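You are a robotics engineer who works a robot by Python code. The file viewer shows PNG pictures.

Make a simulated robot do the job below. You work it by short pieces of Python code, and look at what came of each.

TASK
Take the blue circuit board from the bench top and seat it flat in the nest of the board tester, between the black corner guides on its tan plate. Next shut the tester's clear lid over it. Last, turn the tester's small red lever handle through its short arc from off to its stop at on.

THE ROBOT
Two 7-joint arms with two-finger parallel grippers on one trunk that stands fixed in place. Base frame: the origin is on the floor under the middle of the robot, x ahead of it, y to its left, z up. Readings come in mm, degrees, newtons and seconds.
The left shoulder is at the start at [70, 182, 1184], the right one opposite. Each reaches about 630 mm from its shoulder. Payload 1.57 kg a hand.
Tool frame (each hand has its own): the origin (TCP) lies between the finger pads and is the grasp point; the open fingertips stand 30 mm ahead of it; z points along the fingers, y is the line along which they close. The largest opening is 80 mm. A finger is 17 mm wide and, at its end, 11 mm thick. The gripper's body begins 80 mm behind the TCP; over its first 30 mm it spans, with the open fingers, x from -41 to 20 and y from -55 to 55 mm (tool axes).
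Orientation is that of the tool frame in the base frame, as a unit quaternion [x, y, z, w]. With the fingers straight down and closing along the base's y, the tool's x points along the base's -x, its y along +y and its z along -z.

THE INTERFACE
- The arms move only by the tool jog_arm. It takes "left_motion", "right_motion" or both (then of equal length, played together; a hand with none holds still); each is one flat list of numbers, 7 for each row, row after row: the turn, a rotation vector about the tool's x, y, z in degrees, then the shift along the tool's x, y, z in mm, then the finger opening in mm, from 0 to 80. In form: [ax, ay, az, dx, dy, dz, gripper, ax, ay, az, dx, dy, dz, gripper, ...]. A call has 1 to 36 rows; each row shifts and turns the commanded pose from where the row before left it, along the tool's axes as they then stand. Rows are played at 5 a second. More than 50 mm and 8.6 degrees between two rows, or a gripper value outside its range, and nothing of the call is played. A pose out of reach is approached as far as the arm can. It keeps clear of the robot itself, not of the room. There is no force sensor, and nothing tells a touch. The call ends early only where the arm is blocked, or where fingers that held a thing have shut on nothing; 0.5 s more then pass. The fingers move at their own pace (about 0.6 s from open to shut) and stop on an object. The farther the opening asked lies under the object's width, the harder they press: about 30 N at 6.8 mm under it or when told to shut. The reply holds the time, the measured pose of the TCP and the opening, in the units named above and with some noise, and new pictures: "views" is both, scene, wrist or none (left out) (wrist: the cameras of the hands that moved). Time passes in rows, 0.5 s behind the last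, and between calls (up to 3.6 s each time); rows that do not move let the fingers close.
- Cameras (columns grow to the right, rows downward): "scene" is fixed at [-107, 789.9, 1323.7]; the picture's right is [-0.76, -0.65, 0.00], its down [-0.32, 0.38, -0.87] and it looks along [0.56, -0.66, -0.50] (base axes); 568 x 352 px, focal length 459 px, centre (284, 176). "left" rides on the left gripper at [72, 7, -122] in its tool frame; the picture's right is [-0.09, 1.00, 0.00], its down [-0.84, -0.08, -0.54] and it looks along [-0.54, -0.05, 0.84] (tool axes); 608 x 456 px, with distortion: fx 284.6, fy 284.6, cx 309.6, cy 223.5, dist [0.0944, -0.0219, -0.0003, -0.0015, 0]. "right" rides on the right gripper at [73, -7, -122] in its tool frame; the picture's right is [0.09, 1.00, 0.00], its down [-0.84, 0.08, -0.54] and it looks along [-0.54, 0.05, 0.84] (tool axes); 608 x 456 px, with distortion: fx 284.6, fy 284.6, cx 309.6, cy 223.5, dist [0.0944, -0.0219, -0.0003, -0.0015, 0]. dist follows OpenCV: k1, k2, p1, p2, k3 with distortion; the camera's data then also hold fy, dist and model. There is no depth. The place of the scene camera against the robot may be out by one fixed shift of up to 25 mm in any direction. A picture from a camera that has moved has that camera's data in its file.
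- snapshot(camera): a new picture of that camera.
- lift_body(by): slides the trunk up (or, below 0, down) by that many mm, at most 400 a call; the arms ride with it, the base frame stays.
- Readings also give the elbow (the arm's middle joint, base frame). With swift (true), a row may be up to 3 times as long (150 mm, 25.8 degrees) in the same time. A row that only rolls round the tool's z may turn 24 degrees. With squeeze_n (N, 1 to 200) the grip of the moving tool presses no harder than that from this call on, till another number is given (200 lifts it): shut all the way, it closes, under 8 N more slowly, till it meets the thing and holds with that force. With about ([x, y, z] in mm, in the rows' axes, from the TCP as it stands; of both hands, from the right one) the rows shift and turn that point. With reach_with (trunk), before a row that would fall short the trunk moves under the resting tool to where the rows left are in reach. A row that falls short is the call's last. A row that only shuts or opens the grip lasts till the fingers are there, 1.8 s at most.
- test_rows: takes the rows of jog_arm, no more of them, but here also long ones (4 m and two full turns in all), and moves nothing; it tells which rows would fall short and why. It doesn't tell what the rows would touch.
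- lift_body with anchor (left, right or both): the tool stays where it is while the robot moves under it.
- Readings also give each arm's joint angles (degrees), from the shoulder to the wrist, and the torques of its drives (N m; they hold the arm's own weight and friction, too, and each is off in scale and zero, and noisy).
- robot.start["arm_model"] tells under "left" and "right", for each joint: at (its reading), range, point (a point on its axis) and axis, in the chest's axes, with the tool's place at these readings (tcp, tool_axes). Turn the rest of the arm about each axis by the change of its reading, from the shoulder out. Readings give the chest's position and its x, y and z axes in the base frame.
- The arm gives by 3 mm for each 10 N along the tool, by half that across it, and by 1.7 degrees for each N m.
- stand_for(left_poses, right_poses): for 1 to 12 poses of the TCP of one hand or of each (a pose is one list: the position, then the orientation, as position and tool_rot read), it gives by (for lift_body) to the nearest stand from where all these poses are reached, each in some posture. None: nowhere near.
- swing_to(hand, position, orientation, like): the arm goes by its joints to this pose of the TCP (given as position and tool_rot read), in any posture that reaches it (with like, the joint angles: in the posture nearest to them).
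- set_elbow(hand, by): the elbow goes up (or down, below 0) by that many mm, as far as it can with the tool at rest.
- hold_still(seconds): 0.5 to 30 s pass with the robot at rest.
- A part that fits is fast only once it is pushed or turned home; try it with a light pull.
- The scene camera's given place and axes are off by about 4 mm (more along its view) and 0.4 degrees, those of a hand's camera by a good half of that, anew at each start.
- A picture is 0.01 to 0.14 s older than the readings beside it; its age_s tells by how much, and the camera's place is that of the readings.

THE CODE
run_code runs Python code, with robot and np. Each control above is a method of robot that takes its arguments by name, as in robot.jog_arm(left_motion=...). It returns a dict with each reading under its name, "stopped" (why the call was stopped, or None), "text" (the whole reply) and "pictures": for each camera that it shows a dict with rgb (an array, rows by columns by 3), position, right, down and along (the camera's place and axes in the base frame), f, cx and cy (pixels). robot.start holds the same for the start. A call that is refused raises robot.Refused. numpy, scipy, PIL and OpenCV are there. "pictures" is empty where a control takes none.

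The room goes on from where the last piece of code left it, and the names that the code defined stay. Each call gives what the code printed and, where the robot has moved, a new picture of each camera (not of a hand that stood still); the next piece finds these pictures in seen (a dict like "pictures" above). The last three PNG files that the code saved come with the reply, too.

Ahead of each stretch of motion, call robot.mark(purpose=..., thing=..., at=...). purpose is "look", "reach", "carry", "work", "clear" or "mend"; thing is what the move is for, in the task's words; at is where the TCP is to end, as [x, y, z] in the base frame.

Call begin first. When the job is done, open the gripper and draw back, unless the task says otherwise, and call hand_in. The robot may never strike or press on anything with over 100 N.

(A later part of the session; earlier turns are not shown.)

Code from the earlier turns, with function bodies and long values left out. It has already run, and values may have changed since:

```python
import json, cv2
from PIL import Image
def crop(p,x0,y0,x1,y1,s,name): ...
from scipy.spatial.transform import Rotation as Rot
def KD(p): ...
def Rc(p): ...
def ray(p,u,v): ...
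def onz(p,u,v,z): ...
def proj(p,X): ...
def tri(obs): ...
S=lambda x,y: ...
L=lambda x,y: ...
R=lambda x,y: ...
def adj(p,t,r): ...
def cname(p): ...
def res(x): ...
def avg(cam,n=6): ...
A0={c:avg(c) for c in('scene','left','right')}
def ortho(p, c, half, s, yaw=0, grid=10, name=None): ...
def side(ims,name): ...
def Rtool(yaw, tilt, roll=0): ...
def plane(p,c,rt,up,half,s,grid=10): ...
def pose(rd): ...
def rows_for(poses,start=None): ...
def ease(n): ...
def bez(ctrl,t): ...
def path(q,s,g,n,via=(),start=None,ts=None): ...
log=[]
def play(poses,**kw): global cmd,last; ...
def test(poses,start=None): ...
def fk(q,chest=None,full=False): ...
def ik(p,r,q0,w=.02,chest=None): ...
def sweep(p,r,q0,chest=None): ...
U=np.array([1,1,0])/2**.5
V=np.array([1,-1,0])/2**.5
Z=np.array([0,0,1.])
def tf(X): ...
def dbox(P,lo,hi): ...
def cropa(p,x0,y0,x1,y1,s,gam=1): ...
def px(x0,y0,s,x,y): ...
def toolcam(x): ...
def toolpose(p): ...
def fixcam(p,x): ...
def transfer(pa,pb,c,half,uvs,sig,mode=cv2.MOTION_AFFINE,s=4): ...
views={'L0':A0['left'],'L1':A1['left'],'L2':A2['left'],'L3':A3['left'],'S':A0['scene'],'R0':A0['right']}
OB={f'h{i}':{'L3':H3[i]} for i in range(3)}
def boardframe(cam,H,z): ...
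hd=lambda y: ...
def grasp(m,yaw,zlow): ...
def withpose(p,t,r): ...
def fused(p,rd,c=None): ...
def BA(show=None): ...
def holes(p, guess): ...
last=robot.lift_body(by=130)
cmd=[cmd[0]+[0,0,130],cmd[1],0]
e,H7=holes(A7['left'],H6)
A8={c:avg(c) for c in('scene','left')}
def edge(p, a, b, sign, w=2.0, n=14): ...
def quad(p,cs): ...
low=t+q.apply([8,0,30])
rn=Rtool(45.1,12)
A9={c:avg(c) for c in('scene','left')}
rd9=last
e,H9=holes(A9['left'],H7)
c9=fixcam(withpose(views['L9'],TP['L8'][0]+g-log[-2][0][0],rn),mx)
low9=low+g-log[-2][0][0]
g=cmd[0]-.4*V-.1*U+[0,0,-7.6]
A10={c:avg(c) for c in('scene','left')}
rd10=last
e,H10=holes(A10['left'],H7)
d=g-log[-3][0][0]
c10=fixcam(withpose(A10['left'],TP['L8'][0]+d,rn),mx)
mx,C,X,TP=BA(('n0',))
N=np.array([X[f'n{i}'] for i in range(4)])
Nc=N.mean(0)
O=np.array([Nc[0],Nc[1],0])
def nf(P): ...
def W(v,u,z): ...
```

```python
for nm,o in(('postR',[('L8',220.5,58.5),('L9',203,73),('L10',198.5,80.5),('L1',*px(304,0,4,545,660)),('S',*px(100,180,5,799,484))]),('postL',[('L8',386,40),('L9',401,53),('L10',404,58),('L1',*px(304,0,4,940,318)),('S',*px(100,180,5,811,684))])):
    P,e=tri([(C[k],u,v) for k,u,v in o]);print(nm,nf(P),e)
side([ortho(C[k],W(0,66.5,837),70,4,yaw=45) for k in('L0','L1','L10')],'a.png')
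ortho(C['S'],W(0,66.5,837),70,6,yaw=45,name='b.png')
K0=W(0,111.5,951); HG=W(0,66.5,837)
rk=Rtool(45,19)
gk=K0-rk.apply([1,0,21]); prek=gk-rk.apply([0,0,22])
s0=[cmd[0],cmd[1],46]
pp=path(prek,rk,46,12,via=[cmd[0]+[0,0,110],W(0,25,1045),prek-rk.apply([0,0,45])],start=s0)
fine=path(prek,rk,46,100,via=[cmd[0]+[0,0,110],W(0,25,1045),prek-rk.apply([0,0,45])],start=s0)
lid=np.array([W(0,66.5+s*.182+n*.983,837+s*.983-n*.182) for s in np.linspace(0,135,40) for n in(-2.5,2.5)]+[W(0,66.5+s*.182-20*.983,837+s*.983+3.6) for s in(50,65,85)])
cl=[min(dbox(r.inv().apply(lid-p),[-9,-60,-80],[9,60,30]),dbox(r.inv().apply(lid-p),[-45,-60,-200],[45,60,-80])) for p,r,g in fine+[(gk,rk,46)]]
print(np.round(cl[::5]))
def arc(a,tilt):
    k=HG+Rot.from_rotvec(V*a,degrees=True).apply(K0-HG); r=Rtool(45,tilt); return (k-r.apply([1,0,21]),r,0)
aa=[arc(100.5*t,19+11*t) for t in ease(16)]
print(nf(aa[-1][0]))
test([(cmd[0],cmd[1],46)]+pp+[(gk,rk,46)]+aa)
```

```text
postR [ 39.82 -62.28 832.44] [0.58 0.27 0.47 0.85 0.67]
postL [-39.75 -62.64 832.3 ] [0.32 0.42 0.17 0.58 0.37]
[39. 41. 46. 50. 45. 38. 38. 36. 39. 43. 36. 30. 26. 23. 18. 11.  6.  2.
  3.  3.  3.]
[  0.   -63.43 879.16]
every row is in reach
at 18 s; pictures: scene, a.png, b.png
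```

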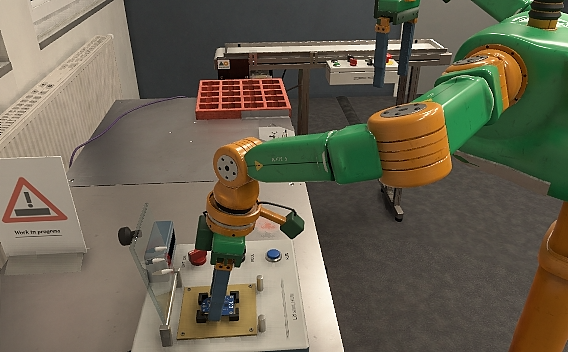

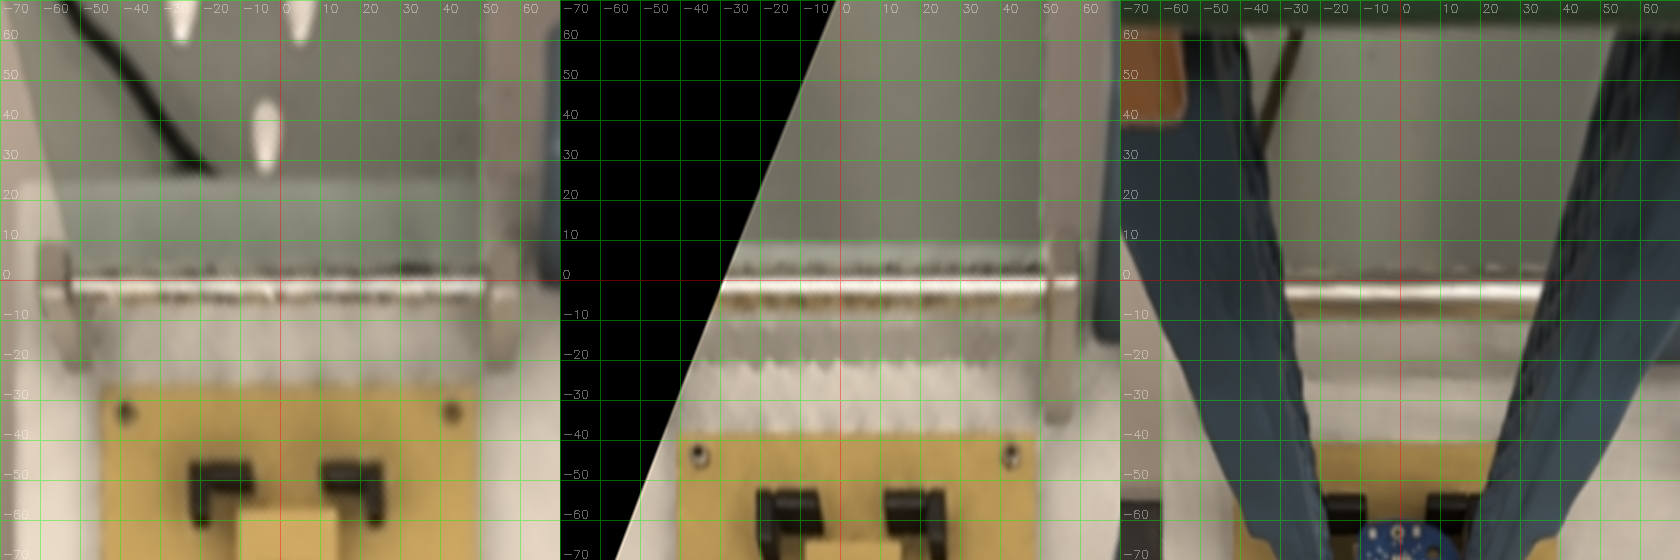

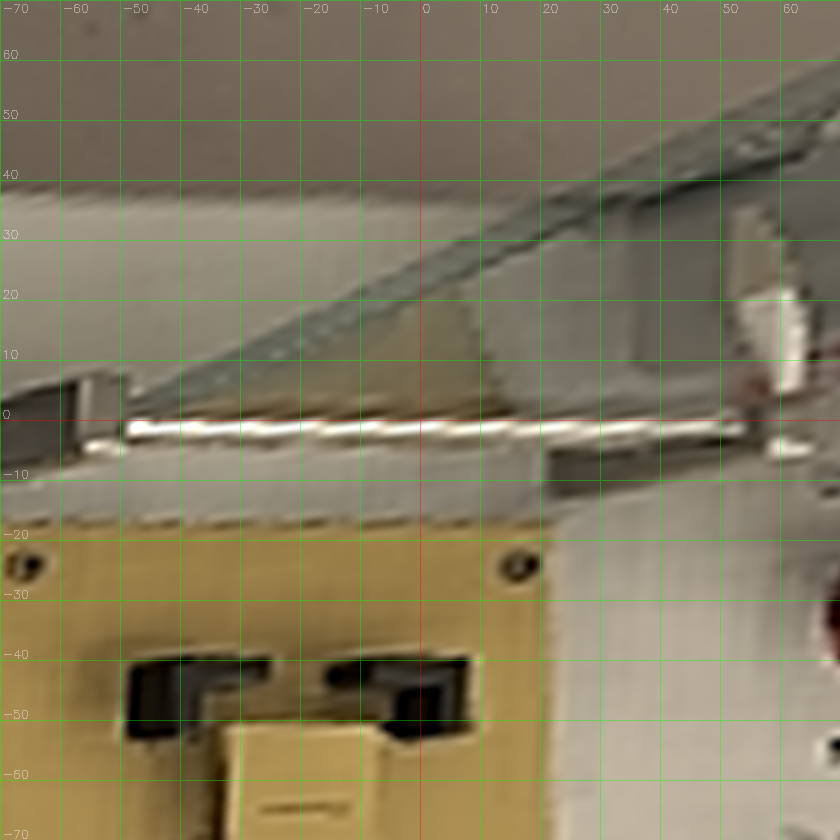

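```python
HG=W(0,66.7,835)
prek=gk-rk.apply([0,0,44])
s0=[cmd[0],cmd[1],46]
pp=path(prek,rk,46,11,via=[cmd[0]+[0,0,120],W(0,35,1040)],start=s0)
fine=path(prek,rk,46,100,via=[cmd[0]+[0,0,120],W(0,35,1040)],start=s0)
cl=[min(dbox(r.inv().apply(lid-p),[-9,-60,-80],[9,60,30]),dbox(r.inv().apply(lid-p),[-45,-60,-200],[45,60,-80])) for p,r,g in fine];print(min(cl))
t=robot.test_rows(left_motion=rows_for(pp+[(gk,rk,46)]))['text'];print(t)
if 'every row' in t and min(cl)>8:
    robot.mark(purpose='clear',thing='blue circuit board',at=[float(v) for v in cmd[0]])
    play([(cmd[0],cmd[1],46)],views='wrist')
    rel=last['pictures']['left']
    if last['left_gripper_width']>42:
        robot.mark(purpose='reach',thing="tester's clear lid",at=[float(v) for v in gk])
        play(pp)
    A11={c:avg(c) for c in('scene','left')}; rd11=last
    views['L11']=fused(A11['left'],rd11,cmd); c11=fixcam(views['L11'],mx)
    side([ortho(adj(A11['scene'],C['S']['position']-A0['scene']['position'],np.zeros(3))|{k:C['S'][k] for k in('right','down','along')},Nc+[0,0,1.5],40,9,yaw=45),cropa(rel,250,110,370,230,6)],'a.png')
    Image.fromarray(cropa(A11['left'],210,60,420,230,6)).save('b.png')
```

```text
11.990418434835474
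every row is in reach
stopped None pos [270.6 483.8 848.6] err [-1.03 -0.31  0.2 ] rot err [-0.12  0.02 -0.18] grip 46.2
joints [69.6, 100.5, -88.9, 92.7, 84.8, -61.5, 40.0] torques [3.31, 1.66, 2.22, -0.5, -0.03, 0.16, -0.07] elbow [51.3, 400.9, 1119.1] chest [1.7, 2.1, 1114.1]
stopped None pos [ 337.9  549.9 1012.5] err [-0.74 -0.02 -0.28] rot err [-0.14  0.02 -0.1 ] grip 46.2
joints [92.6, 76.4, -57.8, 51.9, 62.4, -98.6, 13.6] torques [6.33, -0.48, 1.53, 0.69, -0.19, 0.34, -0.06] elbow [138.8, 391.7, 1129.0] chest [1.0, 3.4, 1114.0]
at 22 s; pictures: scene, left, a.png, b.png
```

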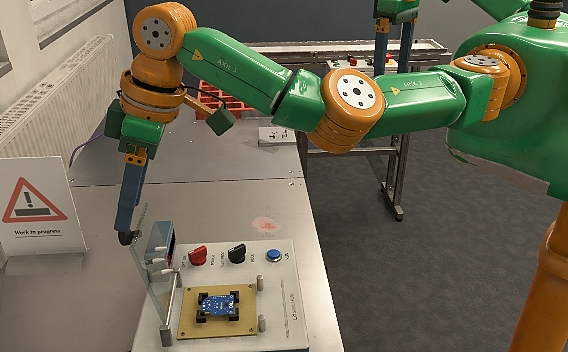

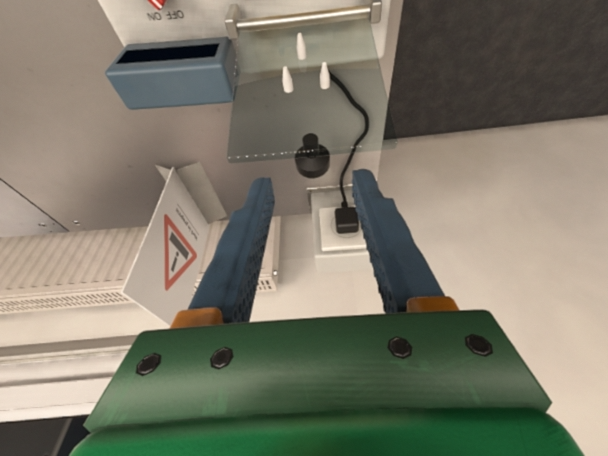

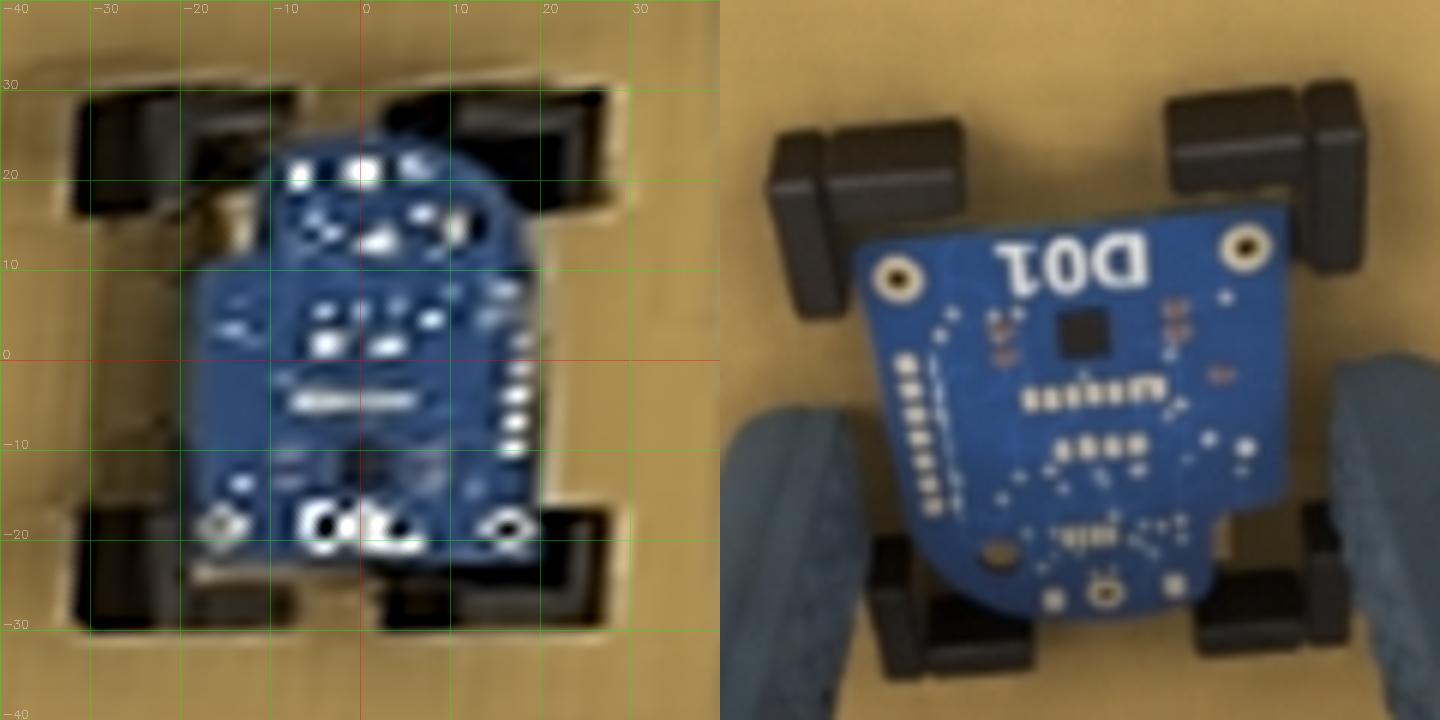

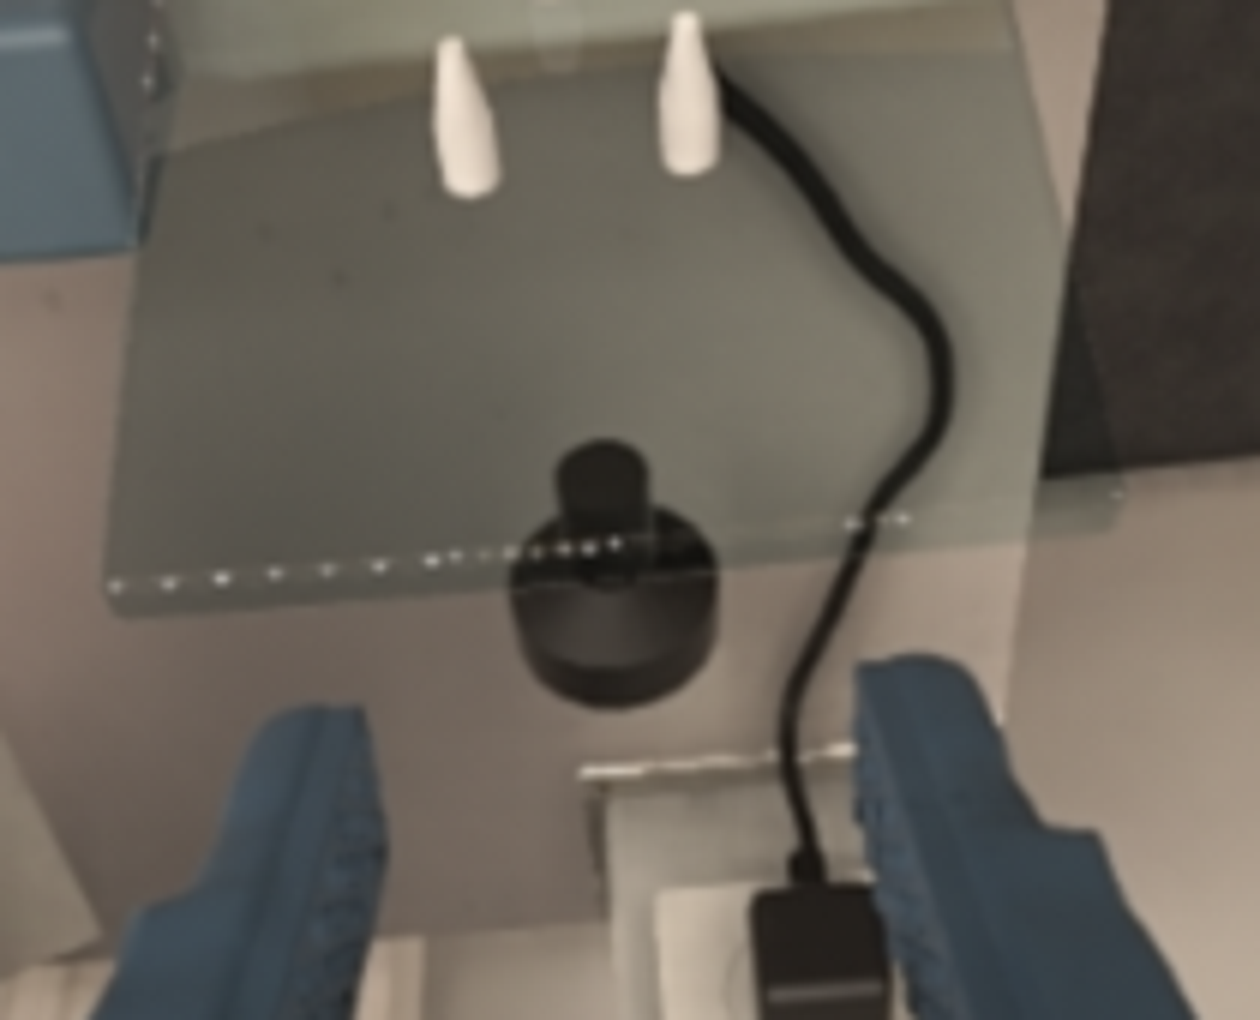

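```python
q=lambda x,y:(c11,*px(210,60,6,x,y))
for nm,o in(('ring',[q(614,590),(C['S'],*px(108,215,14,238,298))]),('stem',[q(602,477),(C['S'],*px(108,215,14,455,260))]),
  ('TRouter',[q(116,619),(C['S'],*px(100,180,5,228,115))]),('TLouter',[q(1119,530),(C['S'],*px(108,215,14,295,470))]),('TLinner',[q(1128,492),(C['S'],*px(108,215,14,358,462))])):
    P,e=tri(o); t,r=toolpose(views['L11']);print(nm,nf(P),e,'in tool',r.inv().apply(P-t))
print('dia',np.linalg.norm(onz(*q(509,598),951)-onz(*q(720,580),951)))
for nm,uv in(('hingeR',(238,26)),('hingeL',(371,13))): print(nf(onz(c11,*uv,835)))
```

```text
ring [ -0.31 110.25 950.03] [1.77 1.77] in tool [ 2.19  0.19 65.94]
stem [ -0.6   90.66 954.42] [0.59 0.59] in tool [19.31  0.47 55.43]
TRouter [ 48.05  90.76 970.18] [0.39 0.39] in tool [ 14.1  -48.19  40.58]
TLouter [-50.17  92.11 969.33] [0.95 0.95] in tool [13.09 50.03 41.77]
TLinner [-50.08  86.98 970.  ] [0.69 0.69] in tool [17.73 49.95 39.47]
dia 23.807039100634857
[ 50.57  66.67 835.  ]
[-54.28  67.95 835.  ]
at 22 s; pictures: none, as the robot has not moved
```

```python
K0=W(-.2,110.6,950.3)
gk=K0-rk.apply([1,0,21])
robot.mark(purpose='reach',thing="tester's clear lid",at=[float(v) for v in gk])
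play(path(gk,rk,40,5)+[(gk,rk,0)],squeeze_n=9)
A12={c:avg(c) for c in('scene','left')}; rd12=last
Image.fromarray(cropa(A12['left'],210,100,420,260,6,.7)).save('a.png')
side([cropa(A['scene'],100,190,170,270,10,.7) for A in(A11,A12)],'b.png')
aa=[arc(100.5*t,19+11*t) for t in ease(16)]
test(aa)
```

```text
stopped None pos [348.4 560.3 971.5] err [0.41 0.75 1.02] rot err [-0.05  0.28  0.21] grip 23.6
joints [84.1, 75.4, -58.6, 47.0, 66.4, -89.0, 12.6] torques [6.84, -0.22, 1.87, 1.11, 0.27, 0.62, 0.0] elbow [141.3, 388.4, 1118.0] chest [0.6, 3.9, 1114.0]
every row is in reach
at 25 s; pictures: scene, left, a.png, b.png
```

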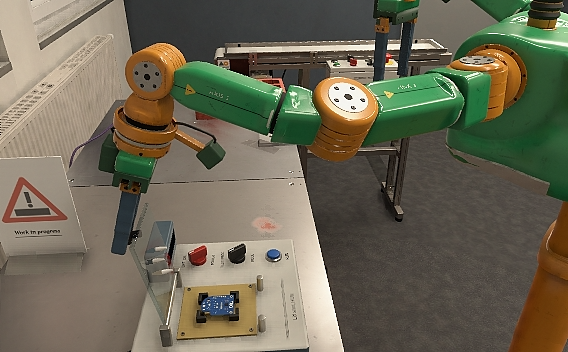

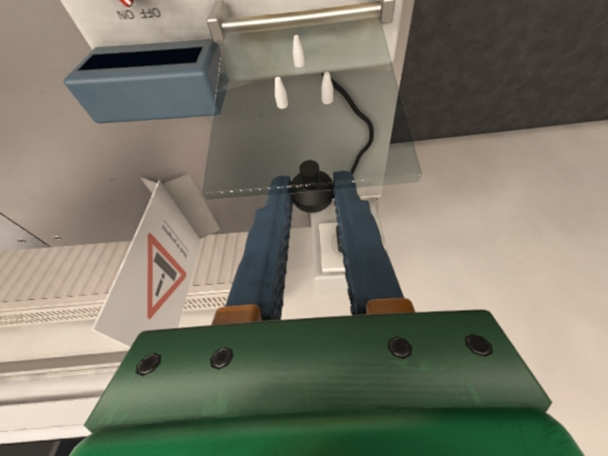

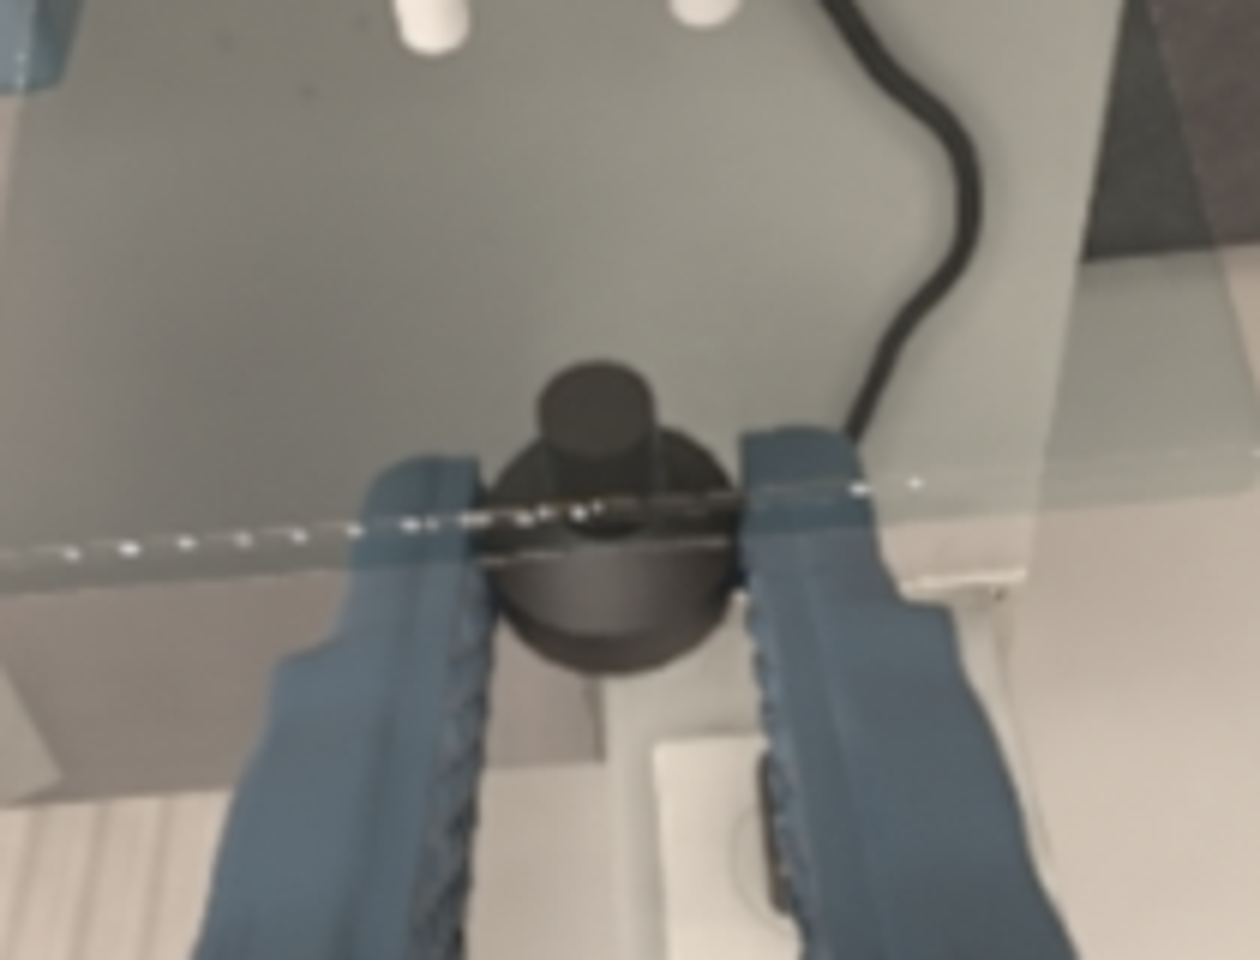

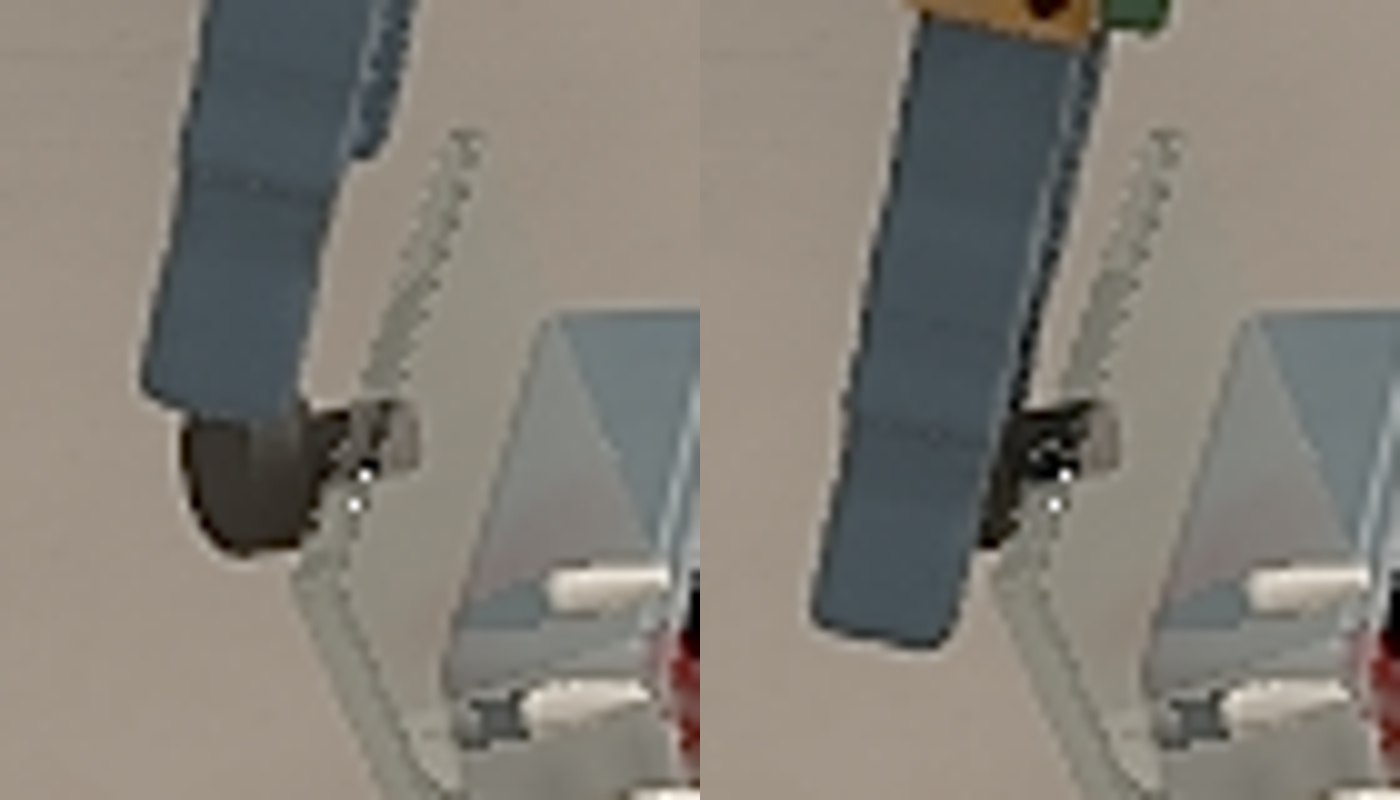

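```python
robot.mark(purpose='work',thing="tester's clear lid",at=[float(v) for v in arc(100,30)[0]])
ang=[2,6,12,20,28,36,44,50]
play([arc(a,19+.11*a) for a in ang])
A13={c:avg(c) for c in('scene','left')}; rd13=last
def lidpts(a):
    th=np.radians(100-a); d=np.array([-np.cos(th),np.sin(th)]); n=np.array([np.sin(th),np.cos(th)])
    return np.array([W(v,*(np.array([66.7,835])+s*d+k*n)) for v,s,k in((-49,136.5,2.5),(49,136.5,2.5),(0,121.2,23.2),(0,121.2,2.5))])
def overlay(p,cam,P,box,s,gam=.8):
    im=cropa(p,*box,s,gam).copy()
    for u,v in proj(cam,P): cv2.circle(im,(int((u+.5-box[0])*s),int((v+.5-box[1])*s)),4,(255,0,0),1)
    return im
c13=fixcam(fused(A13['left'],rd13,cmd),mx)
Image.fromarray(overlay(A13['left'],c13,lidpts(50),(190,100,430,260),6)).save('a.png')
Image.fromarray(overlay(A13['scene'],C['S'],lidpts(50),(130,190,300,352),6)).save('b.png')
```

```text
stopped None pos [273.2 485.2 960.5] err [ 0.1   0.54 -1.77] rot err [ 0.09 -0.1   0.26] grip 23.6
joints [77.8, 112.4, -71.9, 110.3, 79.1, -77.0, 45.3] torques [2.7, 0.31, 3.42, 0.2, 0.59, 0.37, 0.0] elbow [8.8, 393.1, 1134.3] chest [3.0, 4.5, 1114.3]
at 27 s; pictures: scene, left, a.png, b.png
```

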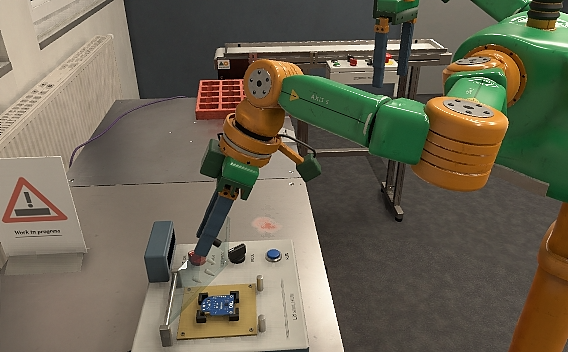

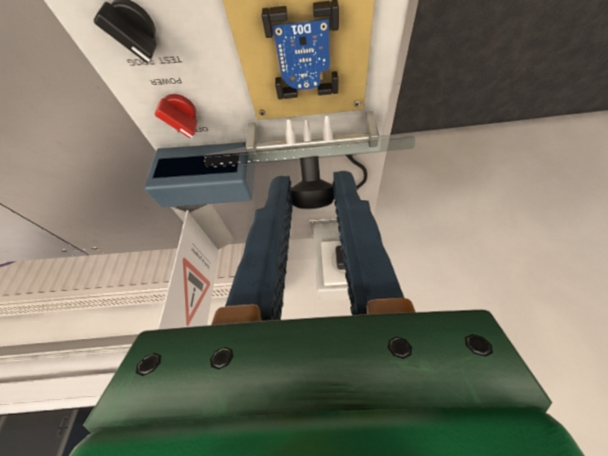

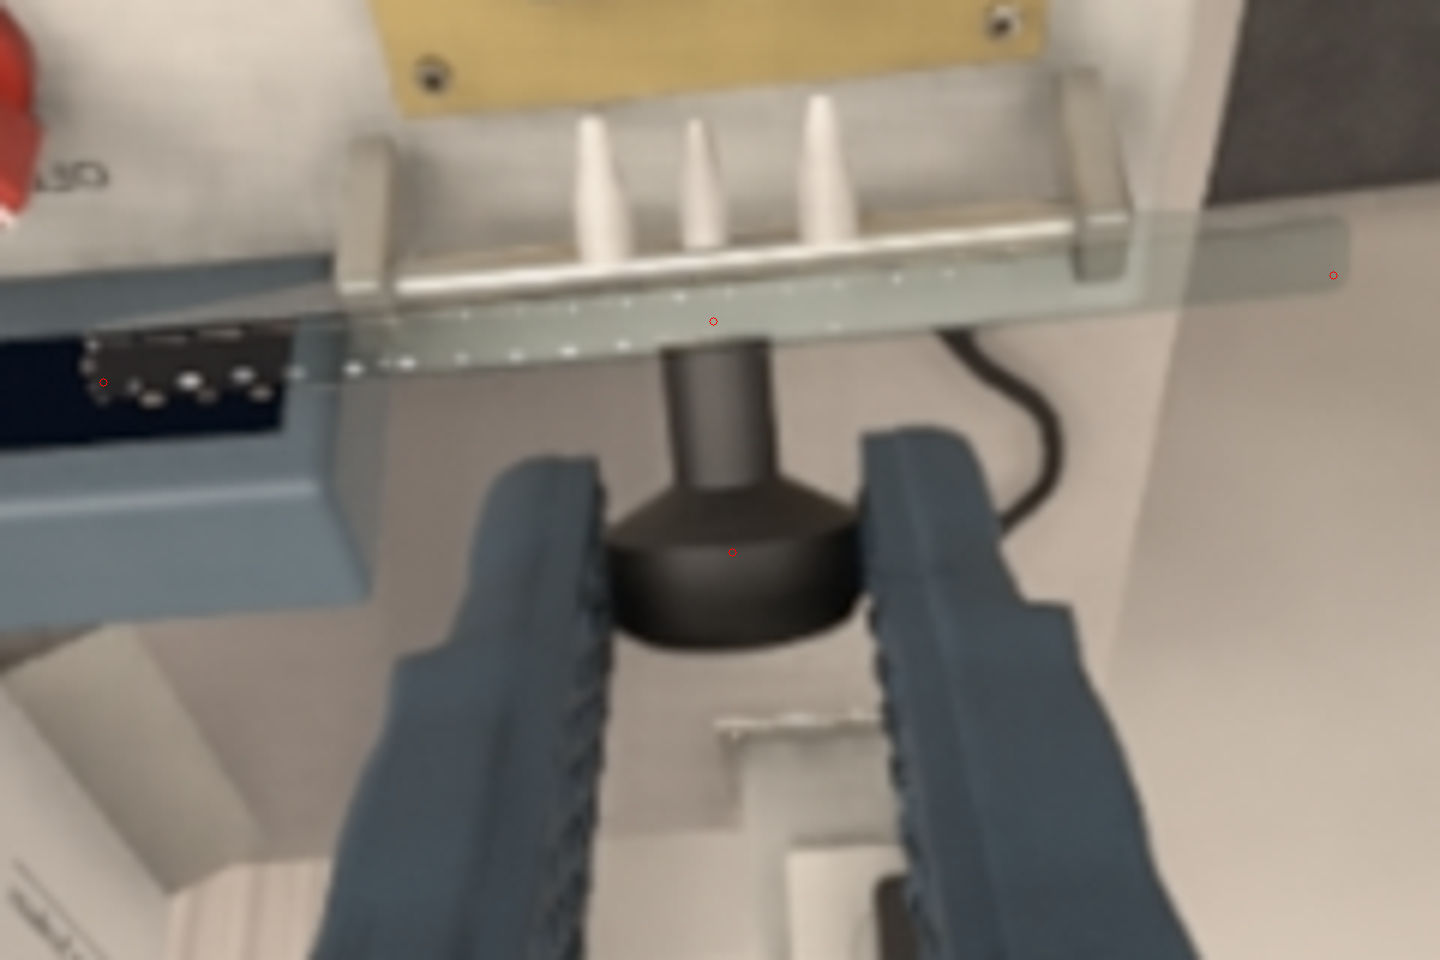

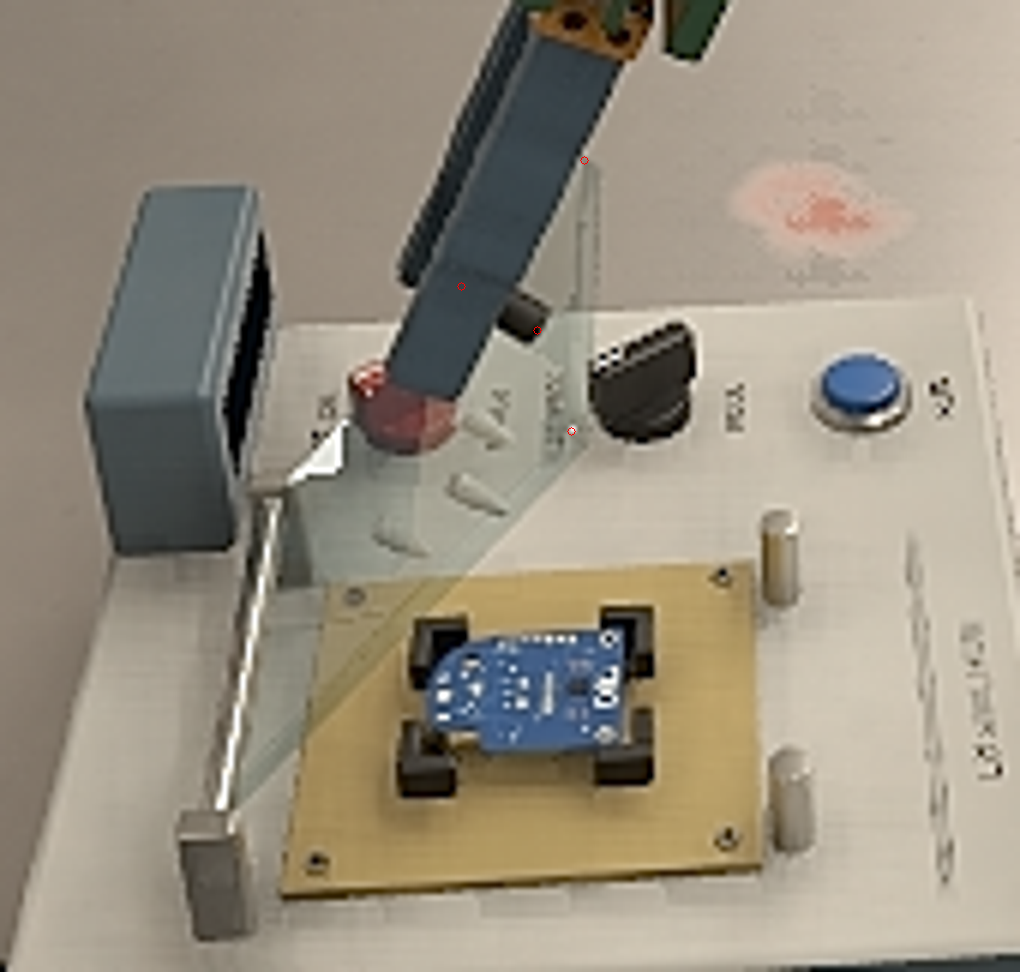

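```python
ang=[53,59,67,75,83,90,95,98,99.8,100.6]
aa=[arc(a,24.5) for a in ang]
t=robot.test_rows(left_motion=rows_for(aa))['text'];print(t)
if 'every row' in t: play(aa)
A14={c:avg(c) for c in('scene','left')}; rd14=last
views['L14']=fused(A14['left'],rd14,cmd)
c14=fixcam(views['L14'],mx)
Image.fromarray(overlay(A14['left'],c14,lidpts(100),(190,80,430,280),6)).save('a.png')
Image.fromarray(overlay(A14['scene'],C['S'],lidpts(100),(130,210,320,352),7)).save('b.png')
```

```text
every row is in reach
stopped None pos [231.6 442.9 874.9] err [ 1.85  1.59 -1.57] rot err [ 0.15 -0.2   0.14] grip 23.6
joints [74.1, 122.3, -95.1, 129.4, 60.7, -56.9, 63.7] torques [-1.06, 0.4, 1.02, 2.07, 2.07, -0.11, -0.01] elbow [-23.8, 379.1, 1139.0] chest [3.9, 4.9, 1114.5]
at 29 s; pictures: scene, left, a.png, b.png
```

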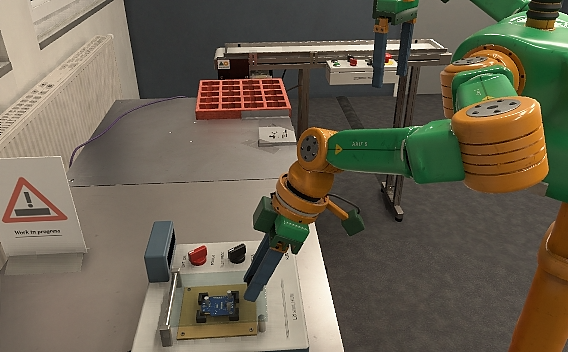

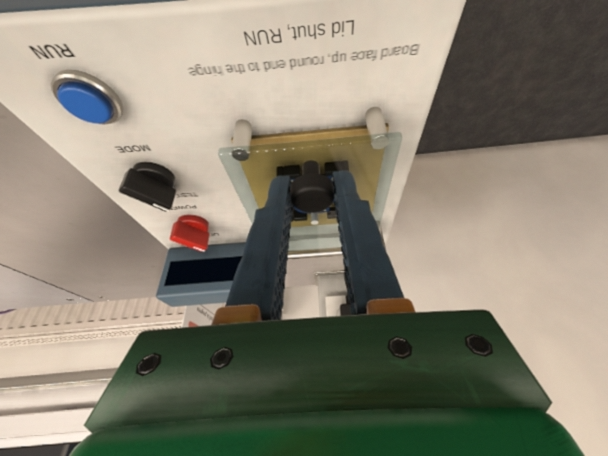

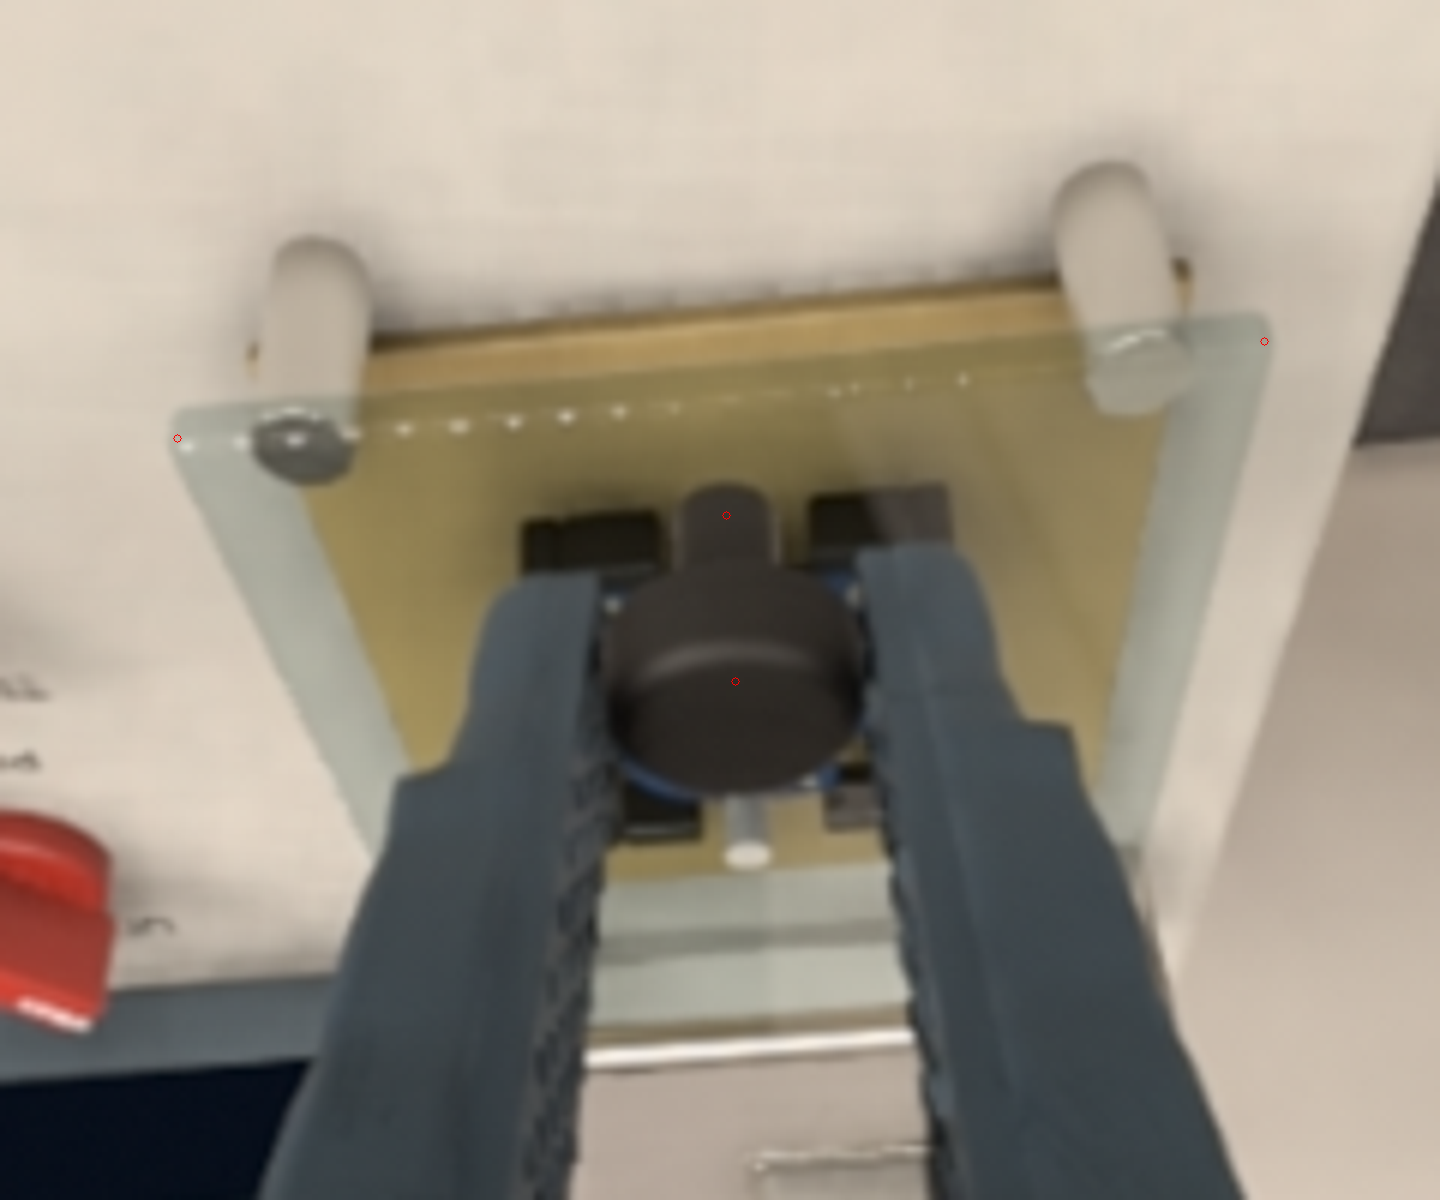

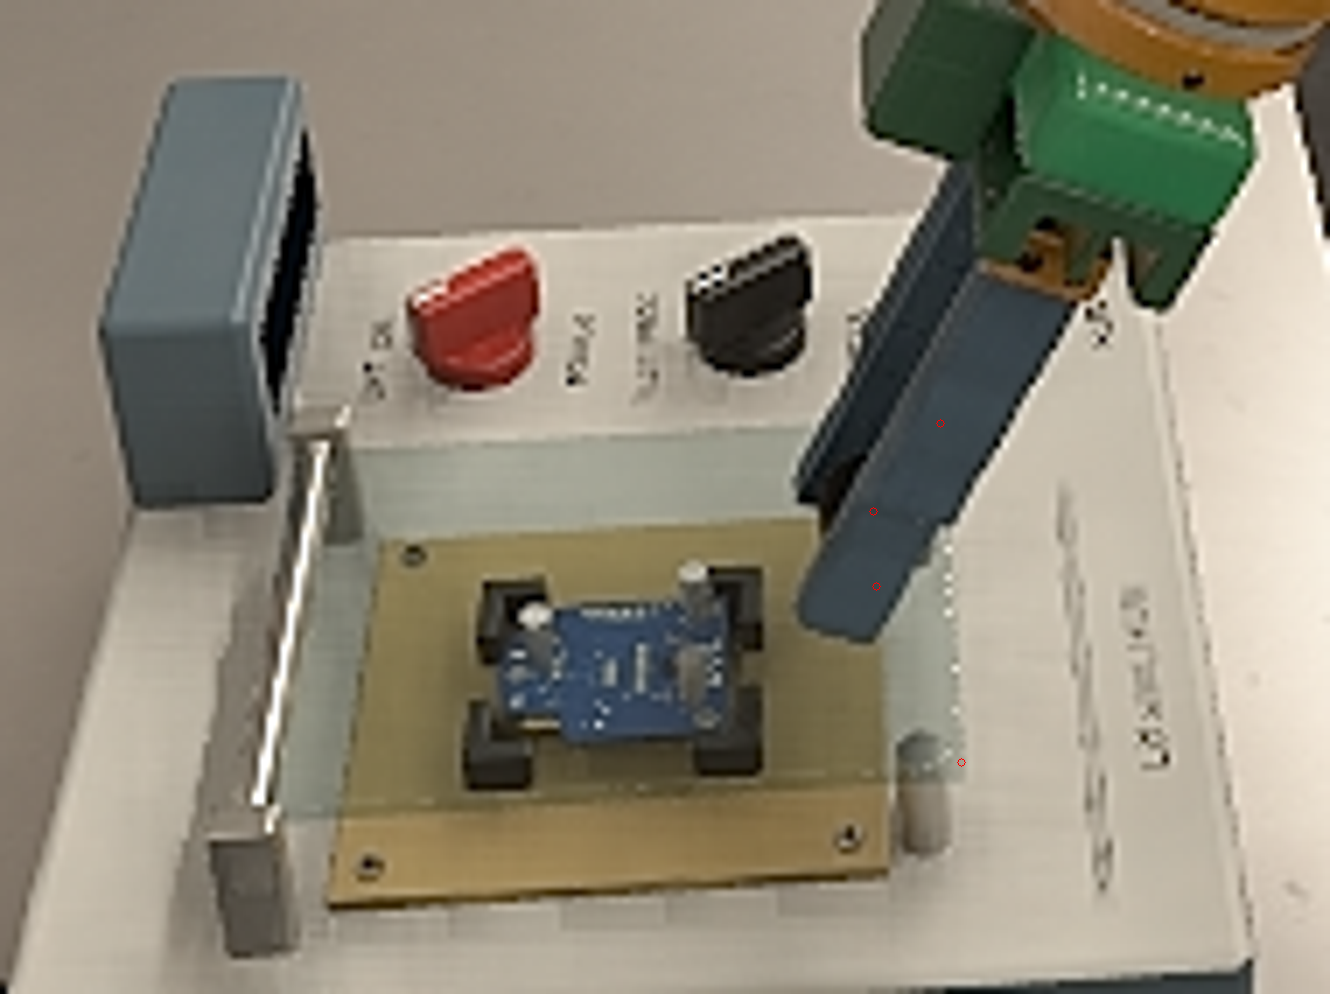

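```python
C['L13']=c13;C['L14']=c14;C['L11']=c11
cs=['L8','L10','L13','L2','S','R0']
def grid6(c,half,s,name):
    ims=[ortho(C[k],c,half,s,yaw=45) for k in cs]; Image.fromarray(np.vstack([np.hstack(ims[:3]),np.hstack(ims[3:])])).save(name)
grid6(W(115,39,831),40,6,'a.png')
grid6(W(115,39,806),40,6,'b.png')
grid6(W(115,90,858),60,4,'c.png')
```

```text
at 29 s; pictures: a.png, b.png, c.png
```

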